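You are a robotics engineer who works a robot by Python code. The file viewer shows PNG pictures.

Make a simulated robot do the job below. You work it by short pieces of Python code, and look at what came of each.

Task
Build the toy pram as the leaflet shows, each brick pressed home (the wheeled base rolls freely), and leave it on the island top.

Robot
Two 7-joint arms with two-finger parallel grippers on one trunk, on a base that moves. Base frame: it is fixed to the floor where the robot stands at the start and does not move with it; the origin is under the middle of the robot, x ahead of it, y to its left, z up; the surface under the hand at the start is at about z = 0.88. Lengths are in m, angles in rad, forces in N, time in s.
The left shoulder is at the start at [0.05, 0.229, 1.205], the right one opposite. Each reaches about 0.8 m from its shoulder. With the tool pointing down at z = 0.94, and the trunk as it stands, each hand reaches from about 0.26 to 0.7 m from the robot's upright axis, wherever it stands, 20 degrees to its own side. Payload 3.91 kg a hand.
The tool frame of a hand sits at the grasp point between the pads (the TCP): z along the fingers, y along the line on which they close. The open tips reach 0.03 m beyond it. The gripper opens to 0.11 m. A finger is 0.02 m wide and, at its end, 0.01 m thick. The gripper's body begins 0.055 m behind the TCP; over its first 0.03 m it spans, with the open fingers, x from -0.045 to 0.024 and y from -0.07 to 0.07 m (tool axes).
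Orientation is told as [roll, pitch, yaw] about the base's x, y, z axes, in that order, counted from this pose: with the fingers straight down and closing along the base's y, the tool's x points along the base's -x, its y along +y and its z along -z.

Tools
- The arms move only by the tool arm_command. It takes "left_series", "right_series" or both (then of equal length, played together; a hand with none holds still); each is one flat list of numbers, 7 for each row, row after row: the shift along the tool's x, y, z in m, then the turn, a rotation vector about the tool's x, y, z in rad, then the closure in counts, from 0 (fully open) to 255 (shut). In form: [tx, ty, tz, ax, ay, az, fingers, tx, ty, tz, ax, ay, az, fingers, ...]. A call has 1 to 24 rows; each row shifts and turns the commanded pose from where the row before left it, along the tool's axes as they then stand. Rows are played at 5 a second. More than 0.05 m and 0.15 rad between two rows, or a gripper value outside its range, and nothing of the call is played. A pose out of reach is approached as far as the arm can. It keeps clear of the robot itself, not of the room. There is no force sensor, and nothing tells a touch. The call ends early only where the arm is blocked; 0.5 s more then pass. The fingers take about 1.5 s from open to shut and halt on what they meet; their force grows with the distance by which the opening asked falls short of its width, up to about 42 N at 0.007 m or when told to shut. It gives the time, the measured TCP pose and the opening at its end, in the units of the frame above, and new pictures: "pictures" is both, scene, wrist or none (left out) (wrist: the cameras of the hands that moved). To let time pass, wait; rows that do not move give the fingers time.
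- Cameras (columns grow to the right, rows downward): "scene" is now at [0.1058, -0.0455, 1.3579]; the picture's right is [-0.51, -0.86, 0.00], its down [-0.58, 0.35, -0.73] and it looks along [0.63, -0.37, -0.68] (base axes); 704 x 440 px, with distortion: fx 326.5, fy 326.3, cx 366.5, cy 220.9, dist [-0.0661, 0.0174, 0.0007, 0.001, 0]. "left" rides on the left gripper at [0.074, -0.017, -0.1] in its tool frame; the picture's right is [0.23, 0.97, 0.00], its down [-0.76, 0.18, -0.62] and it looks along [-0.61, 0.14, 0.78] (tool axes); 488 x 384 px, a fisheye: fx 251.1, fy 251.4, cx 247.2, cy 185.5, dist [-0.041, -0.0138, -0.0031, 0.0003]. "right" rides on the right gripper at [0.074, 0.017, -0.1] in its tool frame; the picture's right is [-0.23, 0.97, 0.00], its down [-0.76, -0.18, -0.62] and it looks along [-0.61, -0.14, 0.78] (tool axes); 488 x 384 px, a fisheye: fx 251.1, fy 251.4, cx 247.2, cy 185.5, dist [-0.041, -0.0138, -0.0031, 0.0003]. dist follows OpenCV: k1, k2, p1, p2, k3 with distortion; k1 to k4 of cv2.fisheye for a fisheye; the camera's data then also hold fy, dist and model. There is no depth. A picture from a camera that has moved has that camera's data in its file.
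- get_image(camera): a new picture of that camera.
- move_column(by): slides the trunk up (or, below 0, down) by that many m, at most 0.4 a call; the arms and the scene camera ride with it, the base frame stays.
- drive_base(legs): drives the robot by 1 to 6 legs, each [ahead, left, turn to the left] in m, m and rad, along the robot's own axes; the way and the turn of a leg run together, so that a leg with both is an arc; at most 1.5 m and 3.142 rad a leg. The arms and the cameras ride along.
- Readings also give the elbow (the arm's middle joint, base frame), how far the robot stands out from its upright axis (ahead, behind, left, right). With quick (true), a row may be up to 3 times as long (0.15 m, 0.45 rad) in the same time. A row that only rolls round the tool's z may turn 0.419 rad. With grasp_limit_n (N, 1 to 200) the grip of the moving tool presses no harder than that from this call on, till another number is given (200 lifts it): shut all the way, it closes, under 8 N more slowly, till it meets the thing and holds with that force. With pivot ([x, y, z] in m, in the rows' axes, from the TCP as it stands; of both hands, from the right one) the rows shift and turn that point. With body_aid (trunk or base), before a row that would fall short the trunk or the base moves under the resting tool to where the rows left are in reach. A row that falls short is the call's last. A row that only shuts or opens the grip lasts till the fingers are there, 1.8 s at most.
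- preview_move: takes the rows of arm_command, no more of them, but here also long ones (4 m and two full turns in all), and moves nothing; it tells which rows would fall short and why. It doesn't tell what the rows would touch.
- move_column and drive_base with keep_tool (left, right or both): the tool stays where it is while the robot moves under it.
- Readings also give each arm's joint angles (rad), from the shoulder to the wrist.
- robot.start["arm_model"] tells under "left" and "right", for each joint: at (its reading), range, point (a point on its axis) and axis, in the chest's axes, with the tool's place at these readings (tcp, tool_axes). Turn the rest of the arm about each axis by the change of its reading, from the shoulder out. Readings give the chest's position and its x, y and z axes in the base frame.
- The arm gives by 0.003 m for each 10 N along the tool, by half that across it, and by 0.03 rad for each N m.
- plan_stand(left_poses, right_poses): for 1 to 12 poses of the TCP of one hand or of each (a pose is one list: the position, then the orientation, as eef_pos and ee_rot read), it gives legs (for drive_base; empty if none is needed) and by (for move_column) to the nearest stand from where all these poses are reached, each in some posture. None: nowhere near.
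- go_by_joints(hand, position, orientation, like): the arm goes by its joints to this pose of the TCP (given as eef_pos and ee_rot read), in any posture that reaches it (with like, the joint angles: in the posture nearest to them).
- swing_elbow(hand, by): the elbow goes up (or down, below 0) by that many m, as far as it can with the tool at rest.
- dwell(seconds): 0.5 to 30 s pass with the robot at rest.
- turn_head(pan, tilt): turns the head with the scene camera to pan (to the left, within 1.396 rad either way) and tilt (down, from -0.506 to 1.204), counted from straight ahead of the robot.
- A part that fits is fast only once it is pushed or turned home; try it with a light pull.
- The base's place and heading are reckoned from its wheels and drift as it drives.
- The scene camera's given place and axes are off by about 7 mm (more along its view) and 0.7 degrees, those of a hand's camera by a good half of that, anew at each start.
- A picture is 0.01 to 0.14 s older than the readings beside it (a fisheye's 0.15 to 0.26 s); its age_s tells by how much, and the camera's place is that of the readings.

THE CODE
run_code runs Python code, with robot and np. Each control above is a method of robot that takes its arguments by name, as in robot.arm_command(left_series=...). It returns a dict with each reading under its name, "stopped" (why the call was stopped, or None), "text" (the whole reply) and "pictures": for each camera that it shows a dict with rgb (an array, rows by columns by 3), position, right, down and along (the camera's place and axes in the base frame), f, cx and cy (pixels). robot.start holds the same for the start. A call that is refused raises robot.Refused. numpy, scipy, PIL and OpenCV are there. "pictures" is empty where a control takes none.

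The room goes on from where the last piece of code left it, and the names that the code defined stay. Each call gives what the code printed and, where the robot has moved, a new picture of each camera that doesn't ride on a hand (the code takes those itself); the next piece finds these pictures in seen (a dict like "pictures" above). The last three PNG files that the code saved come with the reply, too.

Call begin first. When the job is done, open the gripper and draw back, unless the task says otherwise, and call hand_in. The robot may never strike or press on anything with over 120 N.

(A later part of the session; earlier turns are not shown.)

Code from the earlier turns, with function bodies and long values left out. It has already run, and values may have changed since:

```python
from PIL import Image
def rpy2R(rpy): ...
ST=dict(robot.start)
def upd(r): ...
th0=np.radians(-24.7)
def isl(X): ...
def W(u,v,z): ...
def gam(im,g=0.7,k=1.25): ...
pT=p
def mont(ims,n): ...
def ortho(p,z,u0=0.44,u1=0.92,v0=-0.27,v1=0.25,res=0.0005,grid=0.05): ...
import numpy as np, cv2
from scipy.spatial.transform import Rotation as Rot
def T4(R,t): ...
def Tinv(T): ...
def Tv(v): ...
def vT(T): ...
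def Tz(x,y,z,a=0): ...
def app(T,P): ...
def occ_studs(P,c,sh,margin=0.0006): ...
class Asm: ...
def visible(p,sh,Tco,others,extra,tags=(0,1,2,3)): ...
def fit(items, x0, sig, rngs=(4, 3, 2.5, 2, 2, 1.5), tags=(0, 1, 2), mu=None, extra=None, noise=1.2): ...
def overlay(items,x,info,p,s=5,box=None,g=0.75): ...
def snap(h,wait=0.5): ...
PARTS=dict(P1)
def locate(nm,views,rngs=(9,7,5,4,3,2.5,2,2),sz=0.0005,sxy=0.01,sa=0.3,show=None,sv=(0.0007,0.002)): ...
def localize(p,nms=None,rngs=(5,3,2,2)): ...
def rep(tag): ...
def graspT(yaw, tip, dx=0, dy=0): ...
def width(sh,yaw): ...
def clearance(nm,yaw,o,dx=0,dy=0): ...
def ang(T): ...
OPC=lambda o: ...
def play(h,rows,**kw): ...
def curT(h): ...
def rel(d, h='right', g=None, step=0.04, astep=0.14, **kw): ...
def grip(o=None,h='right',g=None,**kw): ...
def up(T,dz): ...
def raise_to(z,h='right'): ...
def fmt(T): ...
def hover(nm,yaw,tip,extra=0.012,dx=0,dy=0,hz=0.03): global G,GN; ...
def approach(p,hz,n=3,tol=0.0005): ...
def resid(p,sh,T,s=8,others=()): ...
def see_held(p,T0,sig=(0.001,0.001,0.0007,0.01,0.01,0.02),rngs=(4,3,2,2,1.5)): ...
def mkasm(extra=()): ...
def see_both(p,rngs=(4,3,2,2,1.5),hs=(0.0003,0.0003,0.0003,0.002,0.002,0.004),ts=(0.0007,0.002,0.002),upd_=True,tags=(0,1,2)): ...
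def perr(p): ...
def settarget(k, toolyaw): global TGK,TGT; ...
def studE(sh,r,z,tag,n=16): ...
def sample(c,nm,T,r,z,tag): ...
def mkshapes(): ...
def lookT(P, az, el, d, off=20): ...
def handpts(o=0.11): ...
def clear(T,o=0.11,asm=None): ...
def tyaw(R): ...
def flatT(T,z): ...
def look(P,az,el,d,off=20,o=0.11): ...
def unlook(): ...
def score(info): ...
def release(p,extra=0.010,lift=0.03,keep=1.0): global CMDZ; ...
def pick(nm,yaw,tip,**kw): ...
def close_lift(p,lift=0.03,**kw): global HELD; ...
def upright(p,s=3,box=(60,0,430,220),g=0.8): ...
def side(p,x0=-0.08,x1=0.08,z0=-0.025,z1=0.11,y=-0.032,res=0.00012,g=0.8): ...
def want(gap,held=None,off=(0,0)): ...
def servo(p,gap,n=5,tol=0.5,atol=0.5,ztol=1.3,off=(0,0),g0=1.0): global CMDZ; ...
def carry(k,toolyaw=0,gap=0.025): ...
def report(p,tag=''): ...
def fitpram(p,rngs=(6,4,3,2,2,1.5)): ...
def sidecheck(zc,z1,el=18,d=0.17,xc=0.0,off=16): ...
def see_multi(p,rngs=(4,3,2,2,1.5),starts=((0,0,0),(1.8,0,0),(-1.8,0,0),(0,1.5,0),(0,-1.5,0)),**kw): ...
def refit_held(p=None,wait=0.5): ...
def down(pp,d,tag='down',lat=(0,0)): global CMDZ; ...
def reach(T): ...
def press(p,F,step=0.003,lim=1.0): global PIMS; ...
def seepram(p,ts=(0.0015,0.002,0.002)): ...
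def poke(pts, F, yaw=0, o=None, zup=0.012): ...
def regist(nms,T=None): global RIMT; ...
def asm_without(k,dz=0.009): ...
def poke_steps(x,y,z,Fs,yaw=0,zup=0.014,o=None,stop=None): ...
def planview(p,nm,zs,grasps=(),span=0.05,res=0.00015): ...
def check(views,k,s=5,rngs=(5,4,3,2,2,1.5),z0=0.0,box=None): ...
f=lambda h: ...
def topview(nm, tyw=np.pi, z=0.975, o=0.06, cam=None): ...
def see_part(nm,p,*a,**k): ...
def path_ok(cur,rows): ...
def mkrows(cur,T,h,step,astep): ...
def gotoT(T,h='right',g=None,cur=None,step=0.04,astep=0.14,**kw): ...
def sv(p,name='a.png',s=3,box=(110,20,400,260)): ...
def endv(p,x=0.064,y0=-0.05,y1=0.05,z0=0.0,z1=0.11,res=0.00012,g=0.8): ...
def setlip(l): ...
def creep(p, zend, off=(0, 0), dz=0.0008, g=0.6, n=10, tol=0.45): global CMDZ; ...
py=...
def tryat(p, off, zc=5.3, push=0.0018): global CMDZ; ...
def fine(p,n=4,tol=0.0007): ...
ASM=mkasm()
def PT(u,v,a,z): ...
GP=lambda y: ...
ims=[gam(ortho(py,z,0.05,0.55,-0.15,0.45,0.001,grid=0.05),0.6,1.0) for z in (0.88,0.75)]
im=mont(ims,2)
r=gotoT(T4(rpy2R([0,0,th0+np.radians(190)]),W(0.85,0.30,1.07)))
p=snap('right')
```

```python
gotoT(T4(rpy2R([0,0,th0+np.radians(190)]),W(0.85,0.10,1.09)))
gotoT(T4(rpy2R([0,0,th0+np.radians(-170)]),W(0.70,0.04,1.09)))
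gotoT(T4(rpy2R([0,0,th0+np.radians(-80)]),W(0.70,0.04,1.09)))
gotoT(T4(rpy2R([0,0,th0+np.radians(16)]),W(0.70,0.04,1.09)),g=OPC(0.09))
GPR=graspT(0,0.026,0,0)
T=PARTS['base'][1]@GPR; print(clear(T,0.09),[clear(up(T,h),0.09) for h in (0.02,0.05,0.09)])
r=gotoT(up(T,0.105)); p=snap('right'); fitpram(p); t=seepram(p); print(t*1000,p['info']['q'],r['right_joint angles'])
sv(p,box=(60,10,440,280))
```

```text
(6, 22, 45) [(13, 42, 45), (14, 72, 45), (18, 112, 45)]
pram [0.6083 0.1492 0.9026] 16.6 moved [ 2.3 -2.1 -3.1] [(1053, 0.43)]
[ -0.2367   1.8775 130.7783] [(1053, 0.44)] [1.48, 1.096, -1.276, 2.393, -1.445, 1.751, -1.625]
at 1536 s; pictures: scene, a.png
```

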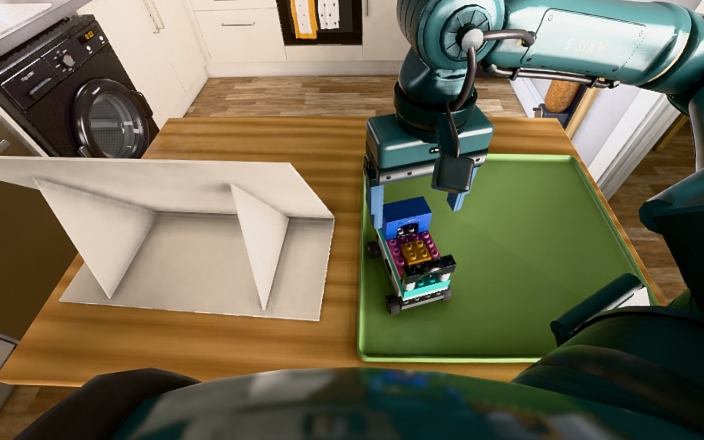

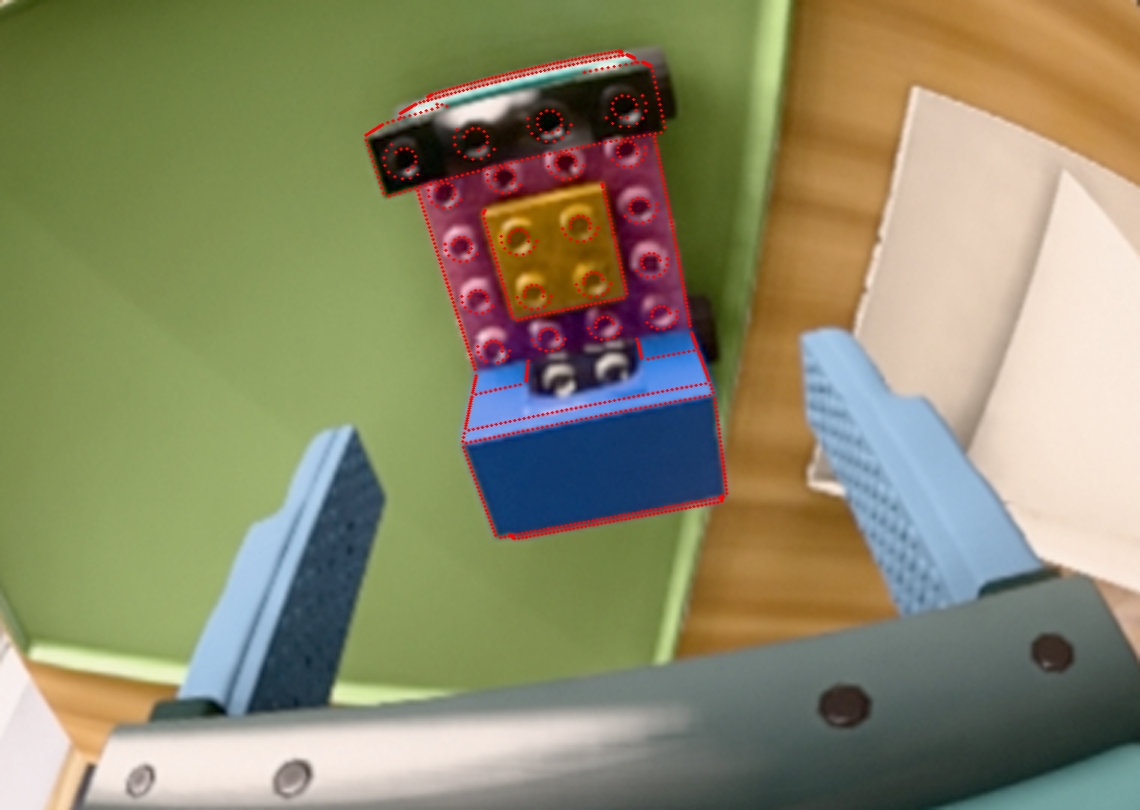

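```python
GPR=graspT(0,0.028,0,0)
for h in (0.06,0.025,0.0):
    r=rel(Tinv(p['toolf'])@up(PARTS['base'][1]@GPR,h),step=0.015)
    p=snap('right'); t=seepram(p); print(h,(t*1000).round(1),p['info']['q'],fmt(Tinv(p['toolf'])@up(PARTS['base'][1]@GPR,h)))
    if r.get('bad') or abs(t[1])>0.004: break
sv(p,box=(40,0,460,300))
```

```text
0.06 [-1.5  0.5 87.2] [(1047, 0.38)] mm [-1.6  -0.55 -0.75]  deg [-0.02  0.27  0.16]
0.025 [-0.6 -1.5 52.8] [(925, 0.4)] mm [-0.48  1.46 -0.16]  deg [-0.   -0.24  0.  ]
0.0 [-0.2 -0.1 27.2] [(771, 0.41)] mm [ 0.    0.13 -0.79]  deg [ 0.04 -0.29  0.04]
at 1540 s; pictures: scene, a.png
```

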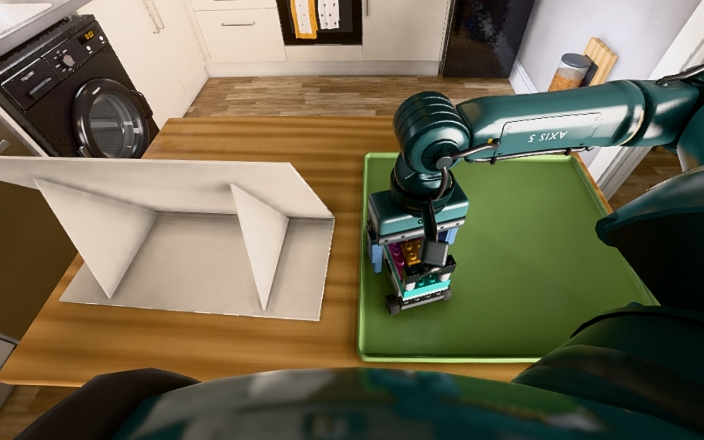

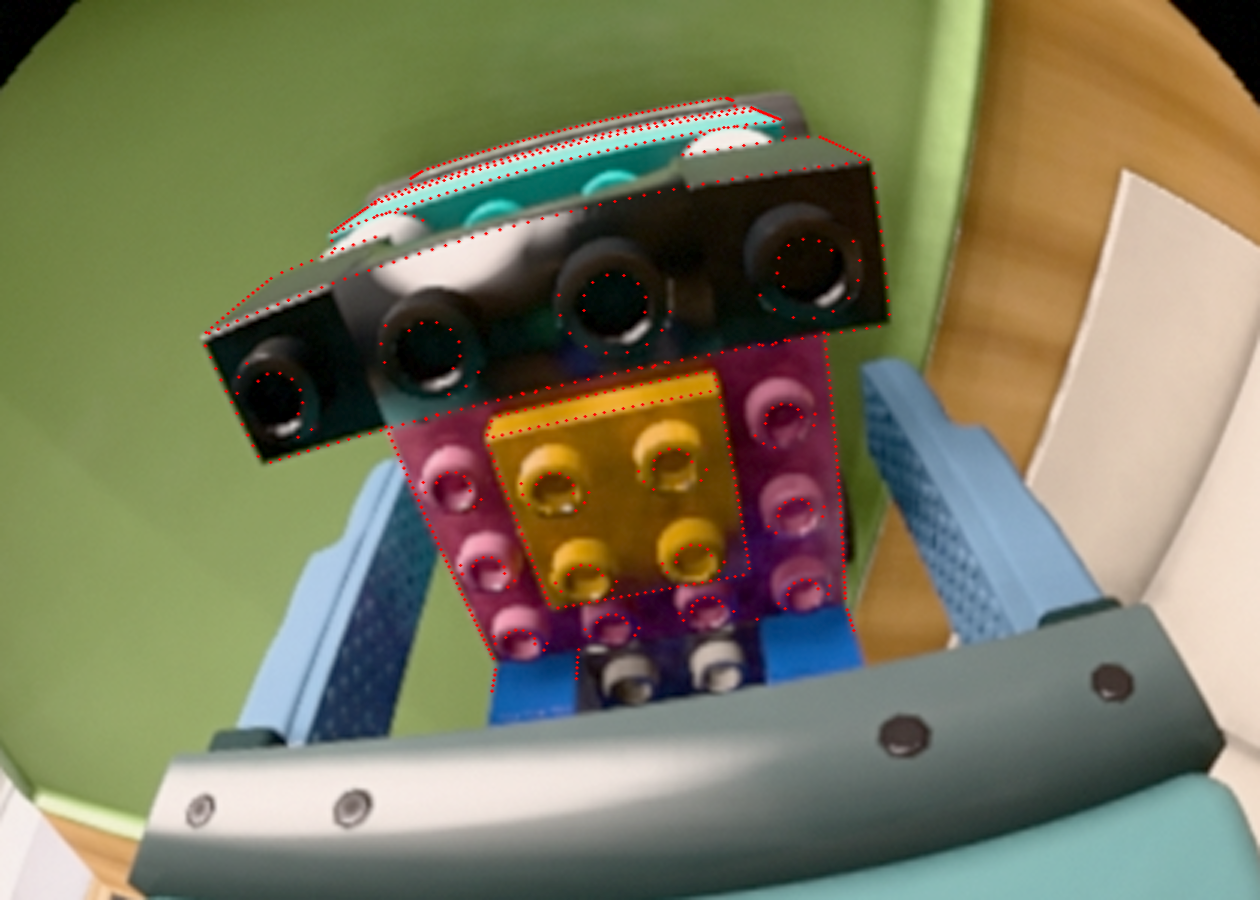

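```python
TP=Tinv(p['toolf'])@PARTS['base'][1]; zpick=p['tool'][2,3]; p_before=p
grip(0.072); o=grip(g=255,grasp_limit_n=30); print('opening',o)
rel([0,0,-0.008],step=0.002); p=snap('right')
def heldpram(p,T0):
    its=[(p,ASM,lambda x:Tinv(p['X'])@T0@Tv(x))]
    x,info=fit(its,np.zeros(6),[0.003,0.003,0.004,0.03,0.03,0.03],(6,4,3,2,2,1.5)); p['ov']=lambda s=5,box=None:overlay(its,x,info,p,s,box)
    print('pram in hand: shift mm',(x[:3]*1000).round(2),'deg',np.degrees(x[3:]).round(2),info['q'],'open',ST['right_opening'],'z',p['tool'][2,3]); return T0@Tv(x)
TP1=heldpram(p,TP); sv(p,box=(40,0,460,300))
```

```text
opening 0.0638
pram in hand: shift mm [-0.15 -0.05 -0.46] deg [-0.06  0.15  0.02] [(720, 0.37)] open 0.0638 z 0.9685121264049341
at 1544 s; pictures: scene, a.png
```

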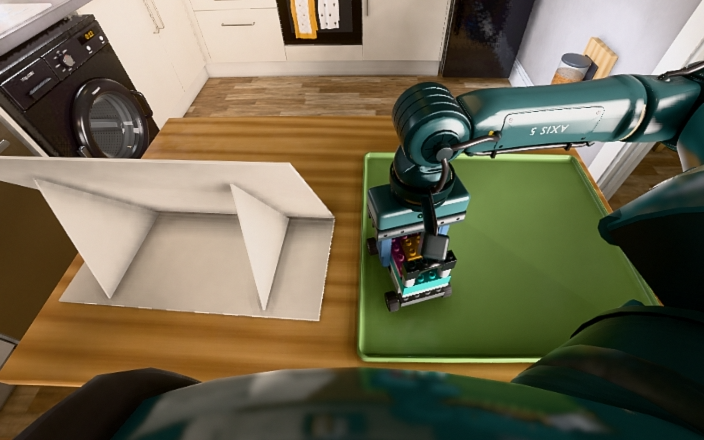

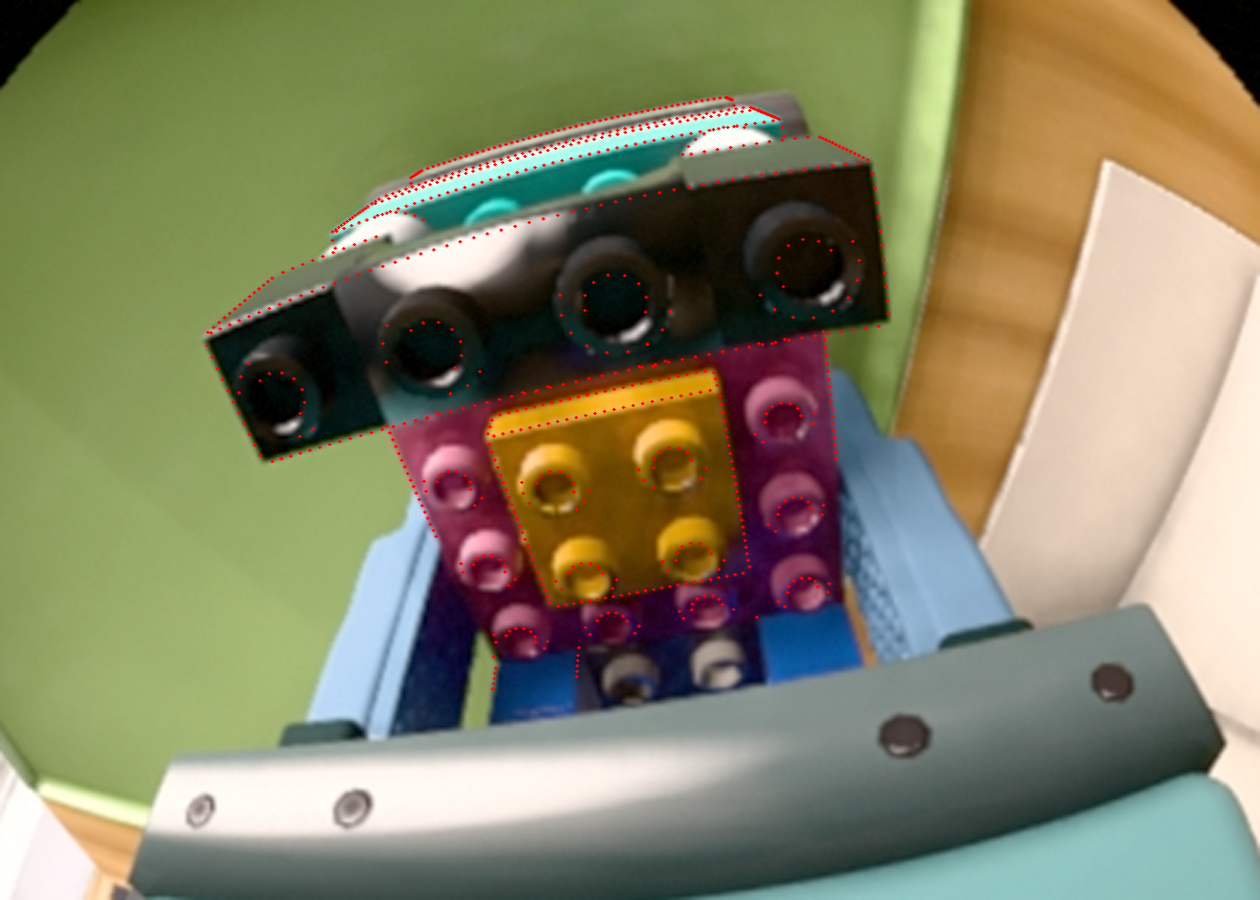

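```python
def toolfor(u,v,a,h): return PT(u,v,a,0.9026+h)@Tinv(TP1)
rel([0,0,-0.020],step=0.006)
for (u,v,a) in [(0.74,0.04,16.5),(0.74,0.04,-77),(0.74,0.04,-170)]:
    r=gotoT(toolfor(u,v,a,0.028),step=0.015,astep=0.08)
    p=snap('right'); TP2=heldpram(p,TP1); print(r['right_joint angles'])
    if r.get('bad') or np.abs(vT(Tinv(TP1)@TP2)[:3]).max()>0.003: print('stop'); break
sv(p,box=(40,0,460,300))
```

```text
pram in hand: shift mm [ 0.02 -0.03  0.02] deg [-0.05 -0.01  0.04] [(727, 0.39)] open 0.0638 z 0.9869863596915747
[1.239, 1.435, -1.318, 2.035, -1.644, 1.522, -2.325]
pram in hand: shift mm [ 0.65 -0.29  0.8 ] deg [-0.25 -0.53  0.14] [(748, 0.4)] open 0.0638 z 0.9897035454182099
[1.178, 1.435, -1.257, 2.033, -1.651, 1.524, -0.696]
pram in hand: shift mm [0.81 0.6  0.7 ] deg [ 0.3  -0.65  0.23] [(728, 0.44)] open 0.0638 z 0.9874883510418917
[1.117, 1.417, -1.194, 2.033, -1.665, 1.543, 0.929]
at 1558 s; pictures: scene, a.png
```

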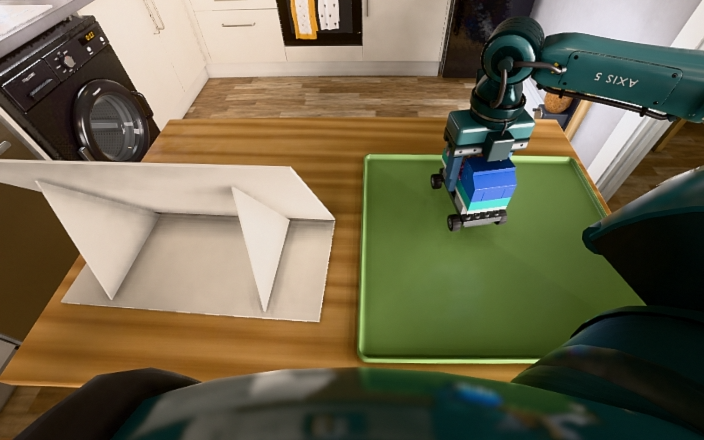

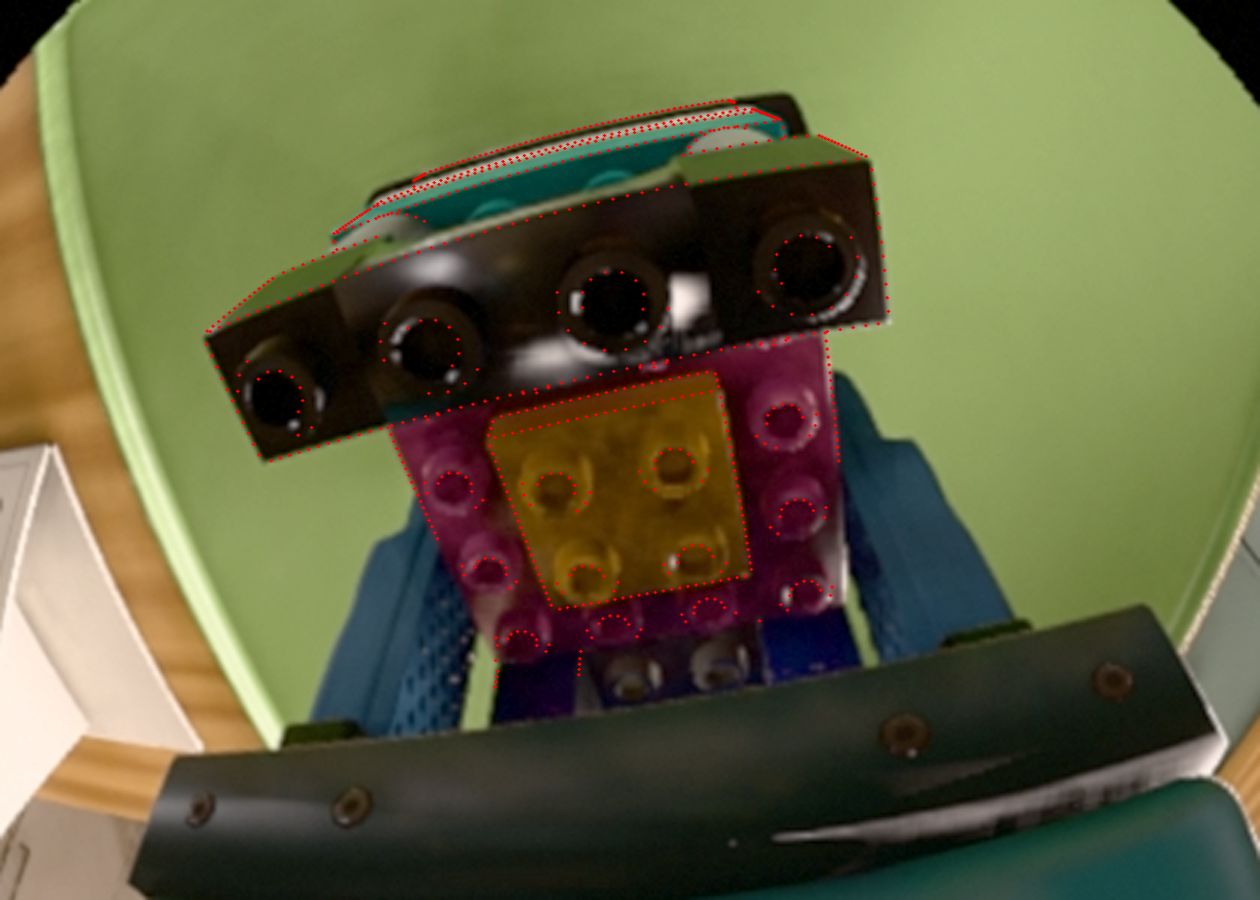

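```python
for (u,v,a) in [(0.85,0.10,-170),(0.85,0.315,-170)]:
    r=gotoT(toolfor(u,v,a,0.030),step=0.015,astep=0.08)
    p=snap('right'); TP2=heldpram(p,TP1); print(r['right_joint angles'],isl(np.array(r['right_elbow'])))
    if r.get('bad') or np.abs(vT(Tinv(TP1)@TP2)[:3]).max()>0.003: print('stop'); break
Image.fromarray(p['rgb']).resize((976,768),Image.BICUBIC).save('a.png'); print(isl((p['tool']@TP1)[:3,3]),zpick)
```

```text
pram in hand: shift mm [0.77 0.53 0.68] deg [ 0.28 -0.62  0.19] [(732, 0.4)] open 0.0638 z 0.9916021354315236
[1.241, 1.056, -1.215, 1.529, -1.742, 1.623, 0.771] [[ 0.6574 -0.1302  1.1665]]
pram in hand: shift mm [0.73 0.51 0.67] deg [ 0.27 -0.6   0.19] [(742, 0.39)] open 0.0638 z 0.9909954591995189
[1.367, 0.424, -1.274, 1.042, -1.84, 1.655, 0.911] [[0.6933 0.0597 1.1647]]
[[0.8479 0.316  0.9333]] 0.9611001268126095
at 1565 s; pictures: scene, a.png
```

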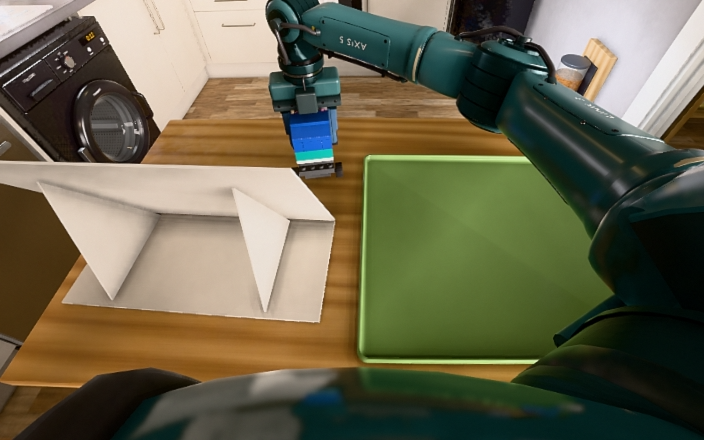

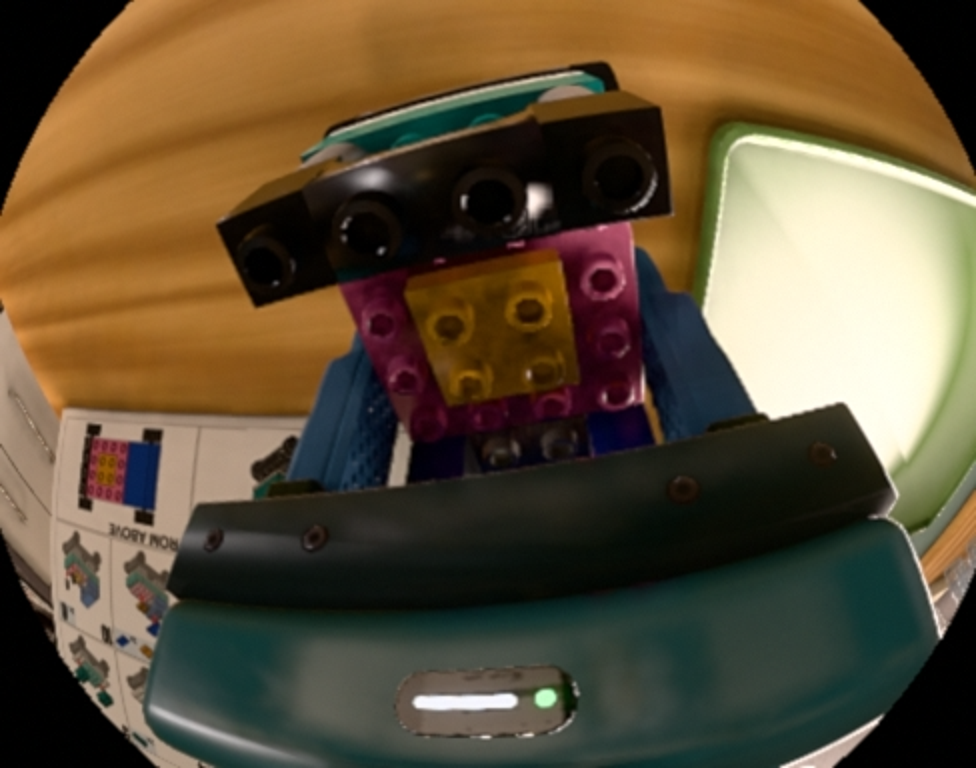

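```python
z=curT('right')[2,3]; rel([0,0,z-0.966],step=0.006); z0=curT('right')[2,3]; cmd=z0; print(z0); hist=[]
for i in range(9):
    r=rel([0,0,0.0015],step=0.0015); cmd-=0.0015; p=snap('right'); z=p['tool'][2,3]; hist.append(p)
    print('cmd %.1f z %.1f lag %.1f'%(cmd*1000,z*1000,(z-cmd)*1000))
    if z-cmd>0.0026 or r.get('bad'): break
TP2=heldpram(p,TP1)
Image.fromarray(p['rgb']).resize((976,768),Image.BICUBIC).save('a.png')
```

```text
0.9645
cmd 963.0 z 964.1 lag 1.1
cmd 961.5 z 961.8 lag 0.3
cmd 960.0 z 960.3 lag 0.3
cmd 958.5 z 960.0 lag 1.5
cmd 957.0 z 957.2 lag 0.2
cmd 955.5 z 956.0 lag 0.5
cmd 954.0 z 956.5 lag 2.5
cmd 952.5 z 956.5 lag 4.0
pram in hand: shift mm [0.75 0.6  0.7 ] deg [ 0.33 -0.61  0.2 ] [(725, 0.39)] open 0.0638 z 0.9564529235921295
at 1574 s; pictures: scene, a.png
```

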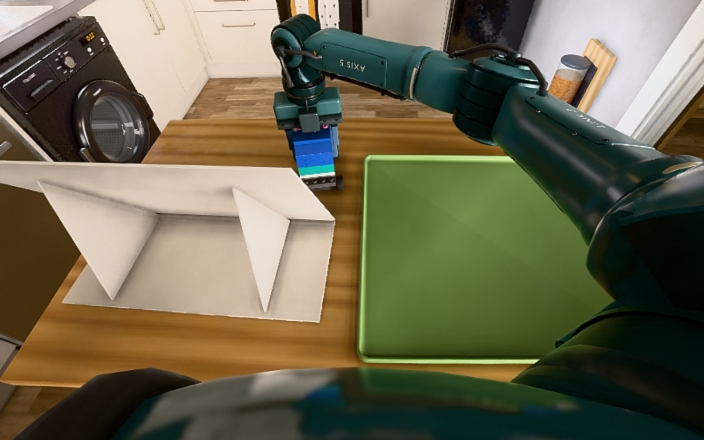

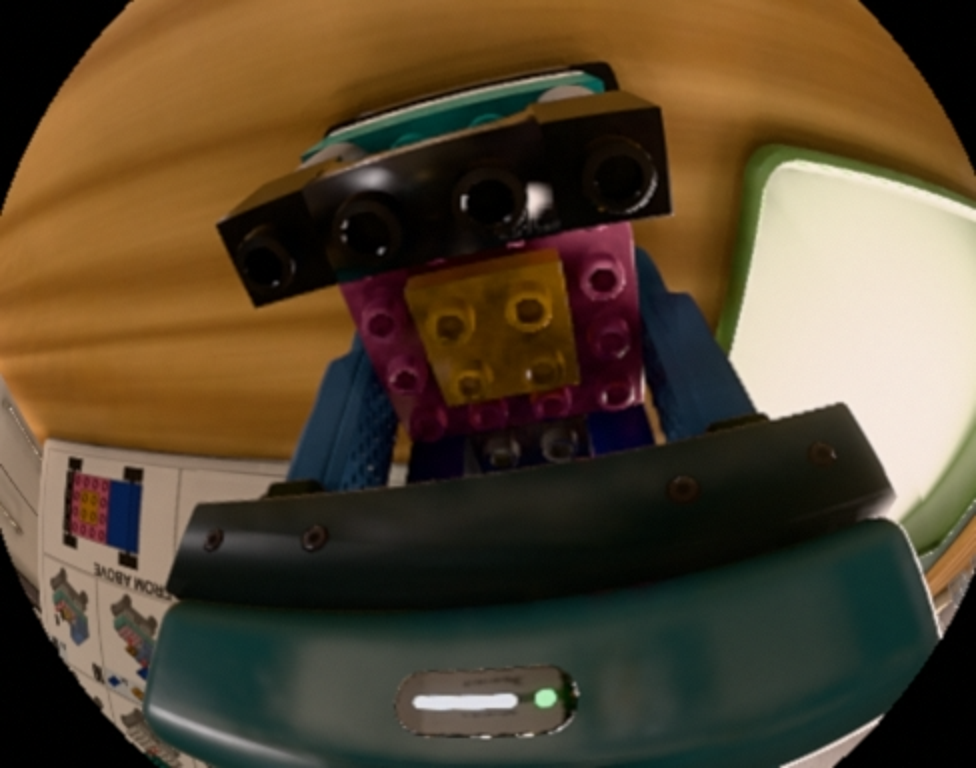

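```python
Tn=p['tool']@TP1; print(Tn[2,3])
PARTS['base'][1]=Tz(Tn[0,3],Tn[1,3],Tn[2,3],np.arctan2(Tn[1,0],Tn[0,0]))
rel([0,0,-0.003],step=0.0015)
grip(0.072); grip(0.092,grasp_limit_n=200); upd(robot.dwell(seconds=1.5))
p=snap('right'); t=seepram(p); print((t*1000).round(1),p['info']['q'])
if abs(t[0])<0.004 and abs(t[1])<0.005:
    rel([0,0,-0.04],step=0.01); p=snap('right'); t=seepram(p); print((t*1000).round(1),p['info']['q'])
    rel([0,0,-0.075],step=0.02); p=snap('right'); t=seepram(p); print((t*1000).round(1),p['info']['q'])
print(isl(PARTS['base'][1][:3,3]),ang(PARTS['base'][1]))
Image.fromarray(p['rgb']).resize((976,768),Image.BICUBIC).save('a.png')
for nm,T in [('side',lookT([0,0.032,0.05],90,15,0.17,16)),('hood close',lookT([0.04,0.032,0.08],90,5,0.09,13)),('handle close',lookT([-0.05,0.032,0.075],90,4,0.115,11)),('low',lookT([0,0.032,0.03],90,12,0.15,12))]:
    print(nm,clear(T,0.11),clear(T,0.01),reach(T),isl(T[:3,3]))
```

```text
0.8987832268466658
[-0.5  1.9 28. ] [(547, 0.5)]
[-0.9 -0.2 66.8] [(974, 0.36)]
[ -1.   -0.2 143. ] [(1065, 0.38)]
[[0.848  0.3158 0.8988]] -170.1224806774489
side (10, 54, -8) (9, 54, 1) (array([ 0.93,  0.89, -0.87,  1.26, -1.05,  1.13,  1.91]), np.float64(0.0)) [[0.8604 0.2443 1.0072]]
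hood close (20, 48, -68) (5, 48, -60) (array([ 0.74,  0.8 , -0.69,  1.45, -1.05,  0.97,  1.97]), np.float64(0.0)) [[0.8093 0.3046 1.0285]]
handle close (8, 43, -57) (14, 43, -48) (array([ 0.97,  0.61, -0.66,  0.86, -0.99,  1.25,  1.7 ]), np.float64(0.0)) [[0.9027 0.293  1.0297]]
low (0, 21, -23) (0, 21, -14) (array([ 0.82,  0.81, -0.75,  1.2 , -1.02,  1.12,  1.81]), np.float64(0.0)) [[0.8579 0.2589 0.9893]]
at 1582 s; pictures: scene, a.png
```

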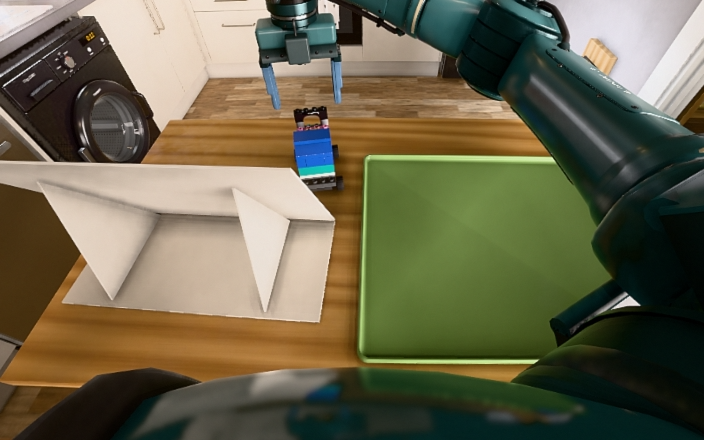

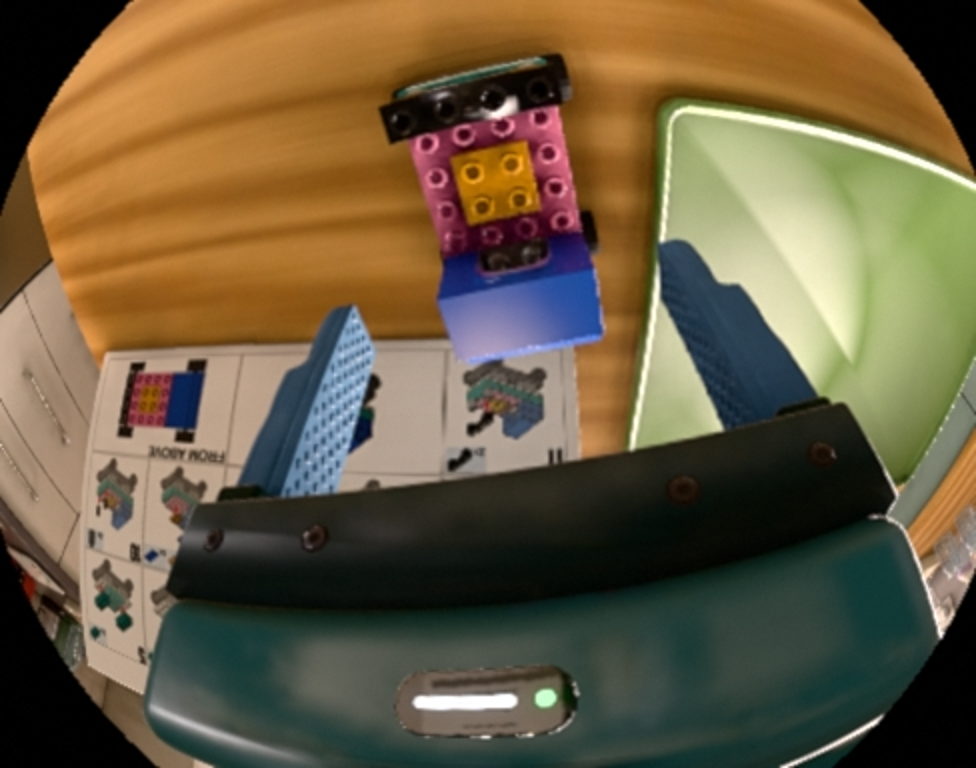

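```python
def leafd(T,o=0.11):
    I=isl(app(T,handpts(o))); n=np.array([0.26,0.145])/np.hypot(0.26,0.145)
    d=(I[:,0]-0.725)*n[0]+(I[:,2]-0.88)*n[1]; return round(1000*np.maximum(d,0.265-I[:,1]).min())
def pathclear(A,B,o):
    out=[]
    for s in np.linspace(0,1,12):
        T=T4((Rot.from_matrix(A[:3,:3])*Rot.from_rotvec(s*Rot.from_matrix(A[:3,:3].T@B[:3,:3]).as_rotvec())).as_matrix(),A[:3,3]*(1-s)+B[:3,3]*s); out.append(clear(T,o)[:2]+(leafd(T,o),))
    return np.min(out,0)
def safeto(T,o,**kw):
    c=pathclear(curT('right'),T,o); print('clearance',c)
    if min(c)<10: raise Exception('too close')
    r=gotoT(T,g=OPC(o),**kw)
    if r.get('bad'): raise Exception('stopped')
    return r
safeto(T4(rpy2R([0,0,th0+np.radians(190)]),W(0.82,0.10,1.09)),0.11)
Ts=lookT([0,0.032,0.04],90,13,0.19,14); print(clear(Ts,0.11),reach(Ts),isl(Ts[:3,3]))
F=flatT(Ts,1.09); F[:3,3]=W(0.82,0.10,1.09); print(reach(F)); safeto(F,0.11)
A=Ts.copy(); A[:3,3]=W(0.85,0.16,1.05); safeto(A,0.11); r=safeto(Ts,0.11,step=0.02); print(r['right_joint angles'],isl(np.array(r['right_elbow'])))
vL=snap('right'); fitpram(vL)
Image.fromarray(side(vL,y=0.032,z1=0.11)).save('side.png'); Image.fromarray(vL['rgb']).resize((976,768),Image.BICUBIC).save('a.png')
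```

```text
clearance [ 41 135 150]
(31, 43, 14) (array([ 0.86,  0.91, -0.79,  1.22, -0.97,  1.16,  1.81]), np.float64(0.0)) [[0.8642 0.2224 1.0045]]
(array([ 1.57,  1.11, -1.37,  1.64, -1.56,  1.77,  2.43]), np.float64(0.0))
clearance [118 153 141]
clearance [103  88 114]
clearance [ 31  43 106]
[0.953, 0.97, -0.969, 1.246, -0.853, 1.094, 1.782] [[ 0.6461 -0.1193  1.1072]]
pram [0.847  0.3183 0.8988] -169.8 moved [ 0.6 -2.7  5. ] [(1144, 0.29)]
at 1590 s; pictures: scene, side.png, a.png
```

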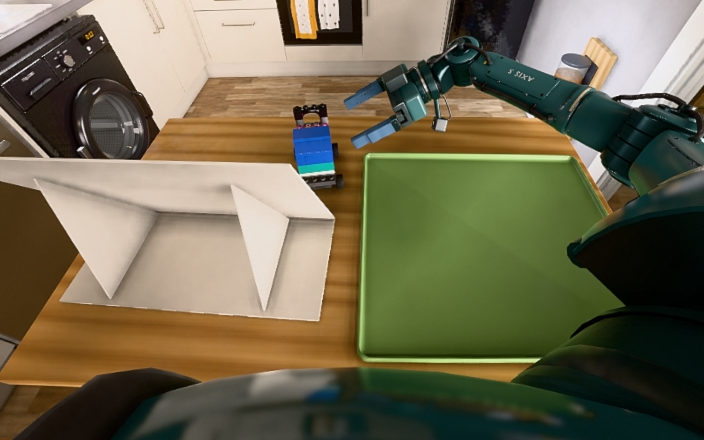

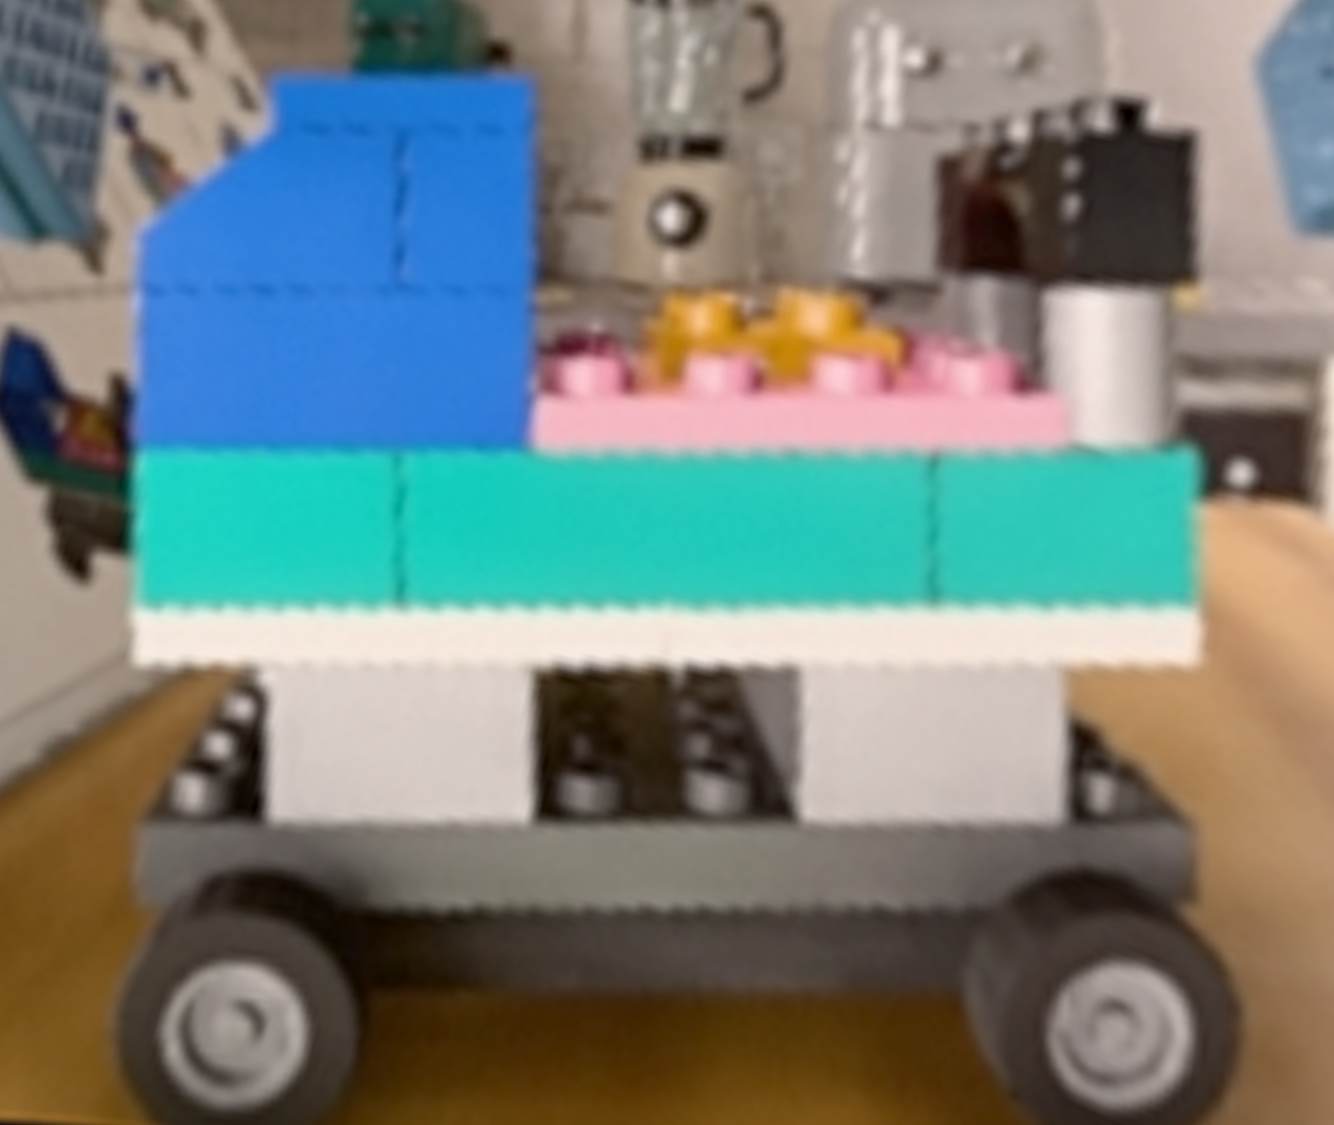

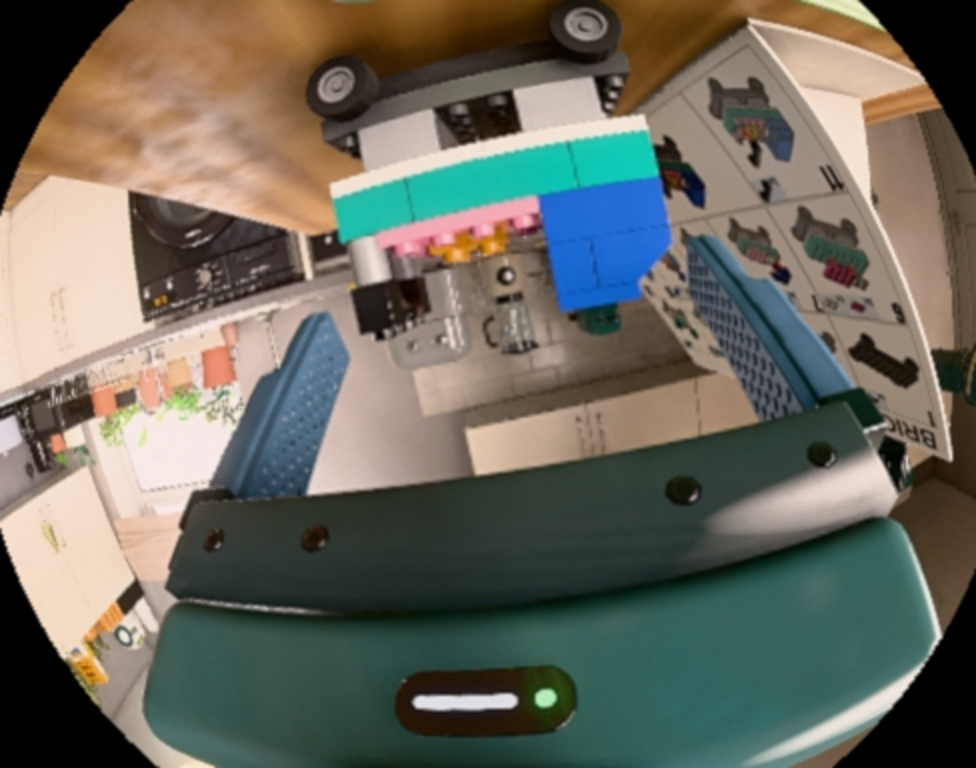

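```python
T1=lookT([-0.045,0.032,0.072],90,4,0.125,9); T2=lookT([0.035,0.032,0.078],90,4,0.125,9)
for T in (T1,T2): print(clear(T,0.01),leafd(T,0.01),reach(T),isl(T[:3,3]))
A=Ts.copy(); A[:3,3]=W(0.87,0.19,1.05); safeto(A,0.11); grip(0.01)
safeto(up(T1,0.02),0.01,step=0.025); safeto(T1,0.01,step=0.01); w1=snap('right'); fitpram(w1)
safeto(up(T1,0.02),0.01,step=0.02); safeto(up(T2,0.02),0.01,step=0.025); safeto(T2,0.01,step=0.01); w2=snap('right'); fitpram(w2)
Image.fromarray(side(w1,x0=-0.075,x1=0.005,z0=0.035,z1=0.105,y=0.031,res=0.00007)).save('a.png')
Image.fromarray(side(w2,x0=-0.005,x1=0.075,z0=0.035,z1=0.105,y=0.032,res=0.00007)).save('b.png')
safeto(up(T2,0.03),0.01,step=0.02); safeto(A,0.01)
```

```text
(17, 41, -39) 163 (array([ 0.94,  0.64, -0.63,  0.9 , -0.96,  1.26,  1.7 ]), np.float64(0.0)) [[0.8989 0.2834 1.0314]]
(16, 47, -24) 98 (array([ 0.65,  0.82, -0.53,  1.43, -0.96,  1.06,  1.88]), np.float64(0.0)) [[0.8202 0.2693 1.0374]]
clearance [ 36  41 104]
clearance [ 36  61 158]
clearance [ 17  41 163]
pram [0.847  0.3182 0.8988] -170.1 moved [ 0.   0.1 -4.2] [(766, 0.33)]
clearance [ 17  41 164]
clearance [ 33  60 108]
clearance [16 47 98]
pram [0.8462 0.3178 0.8988] -169.8 moved [0.9 0.3 4.6] [(734, 0.23)]
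clearance [ 17  49 100]
clearance [ 40  75 112]
at 1601 s; pictures: scene, a.png, b.png
```

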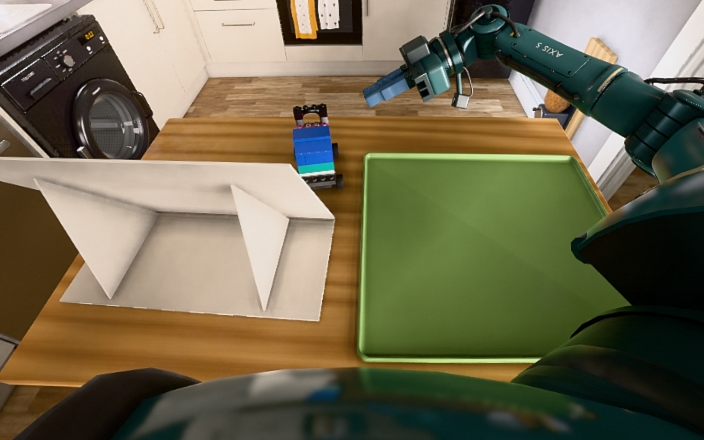

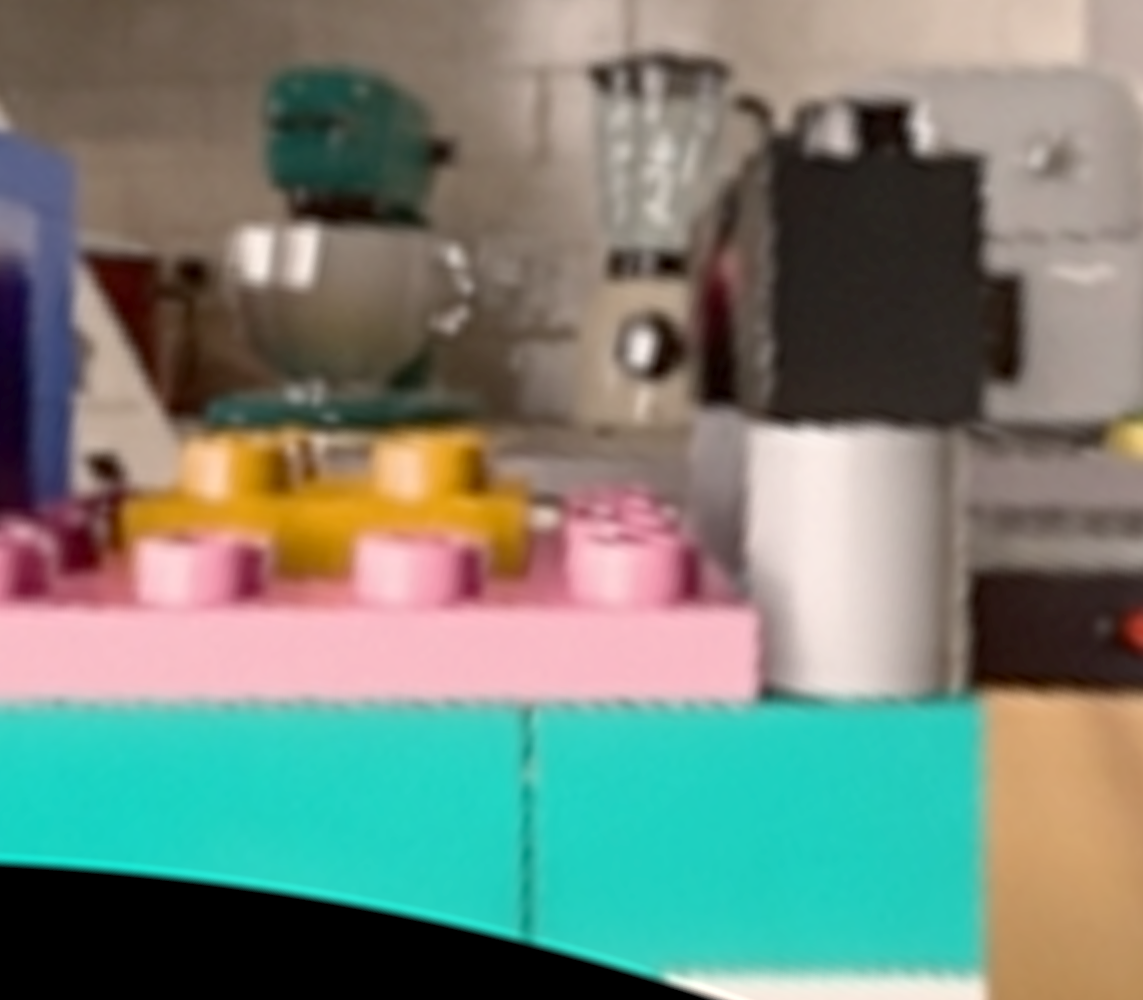

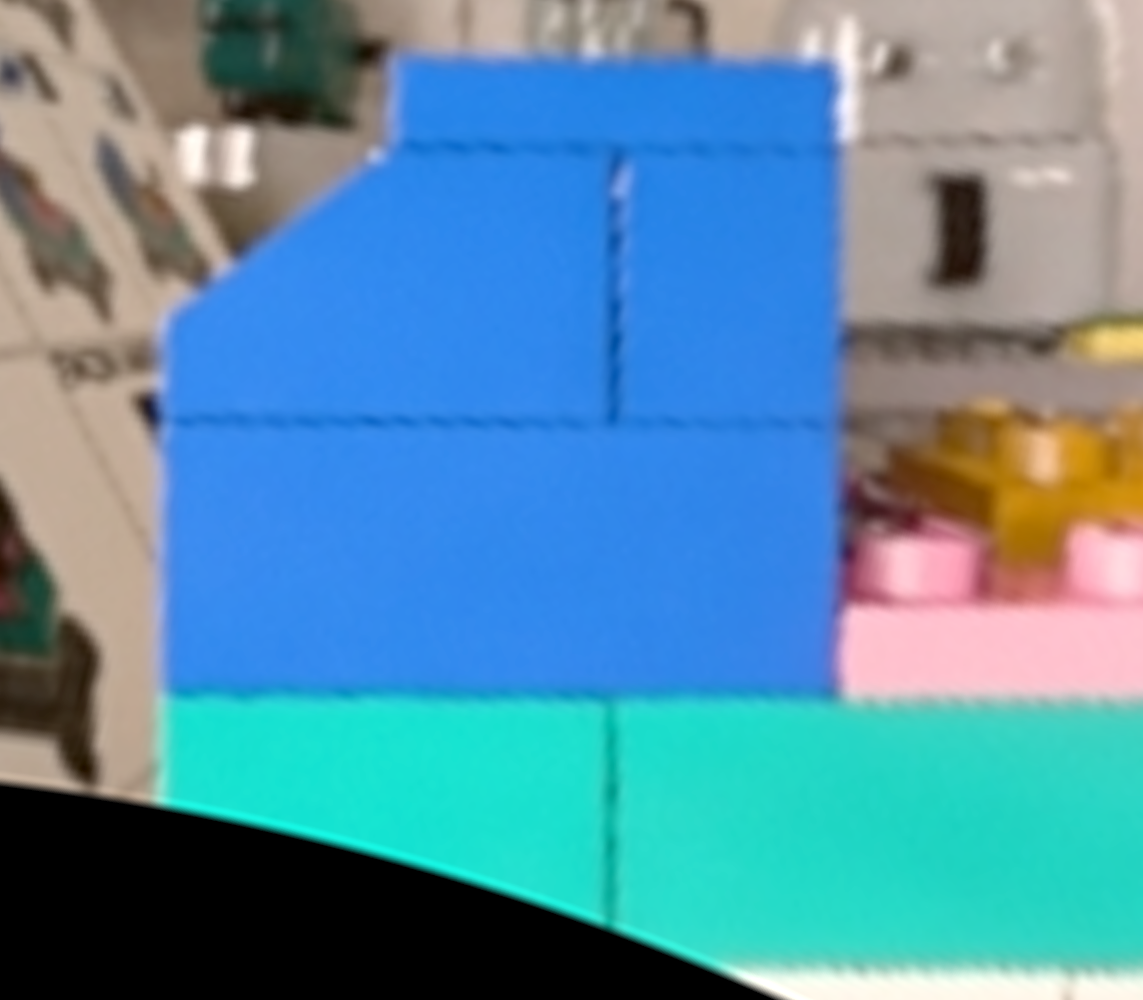

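```python
safeto(F,0.11)
safeto(T4(rpy2R([0,0,th0-np.pi]),W(0.66,-0.06,1.11)),0.11)
grip(g=0)
s1=robot.get_image(camera='scene')['pictures']['scene']['rgb'].copy()
r=robot.dwell(seconds=10); upd(r)
s2=robot.get_image(camera='scene')['pictures']['scene']['rgb'].copy()
a=cv2.cvtColor(s1[95:200,280:355],cv2.COLOR_RGB2GRAY).astype(np.float32); b=cv2.cvtColor(s2[95:200,280:355],cv2.COLOR_RGB2GRAY).astype(np.float32)
print('shift px',cv2.phaseCorrelate(a,b),'openings',r['left_opening'],r['right_opening'],isl(curT('right')[:3,3]))
Image.fromarray(np.hstack([s1[90:210,260:380],s2[90:210,260:380]])).resize((1200,600),Image.BICUBIC).save('a.png')
```

```text
clearance [ 78  87 119]
clearance [175 154 140]
shift px ((0.5191661474418723, 0.029429838973051403), 1.000194530369323) openings 0.11 0.1102 [[ 0.6597 -0.0606  1.1093]]
at 1616 s; pictures: scene, a.png
```

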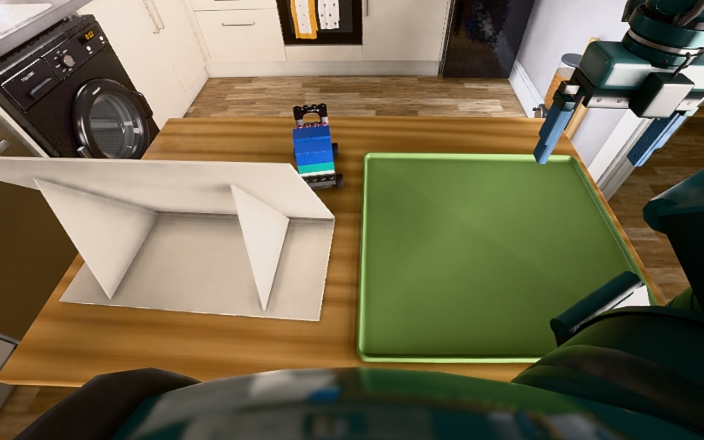

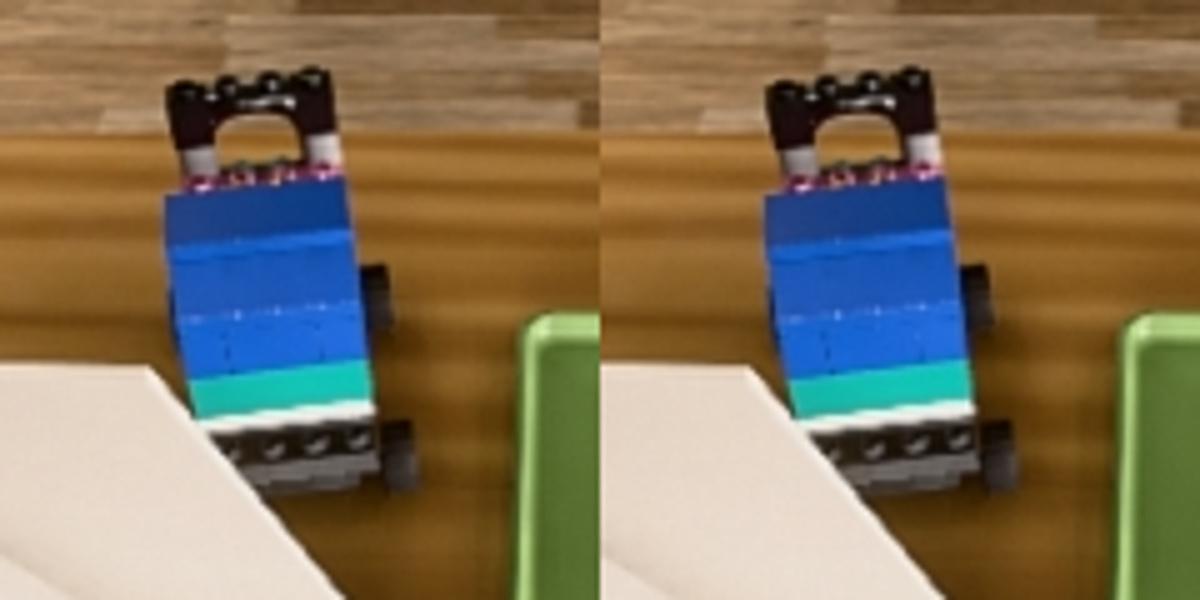

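Request:
hand_in()

```text
Handed in.
```

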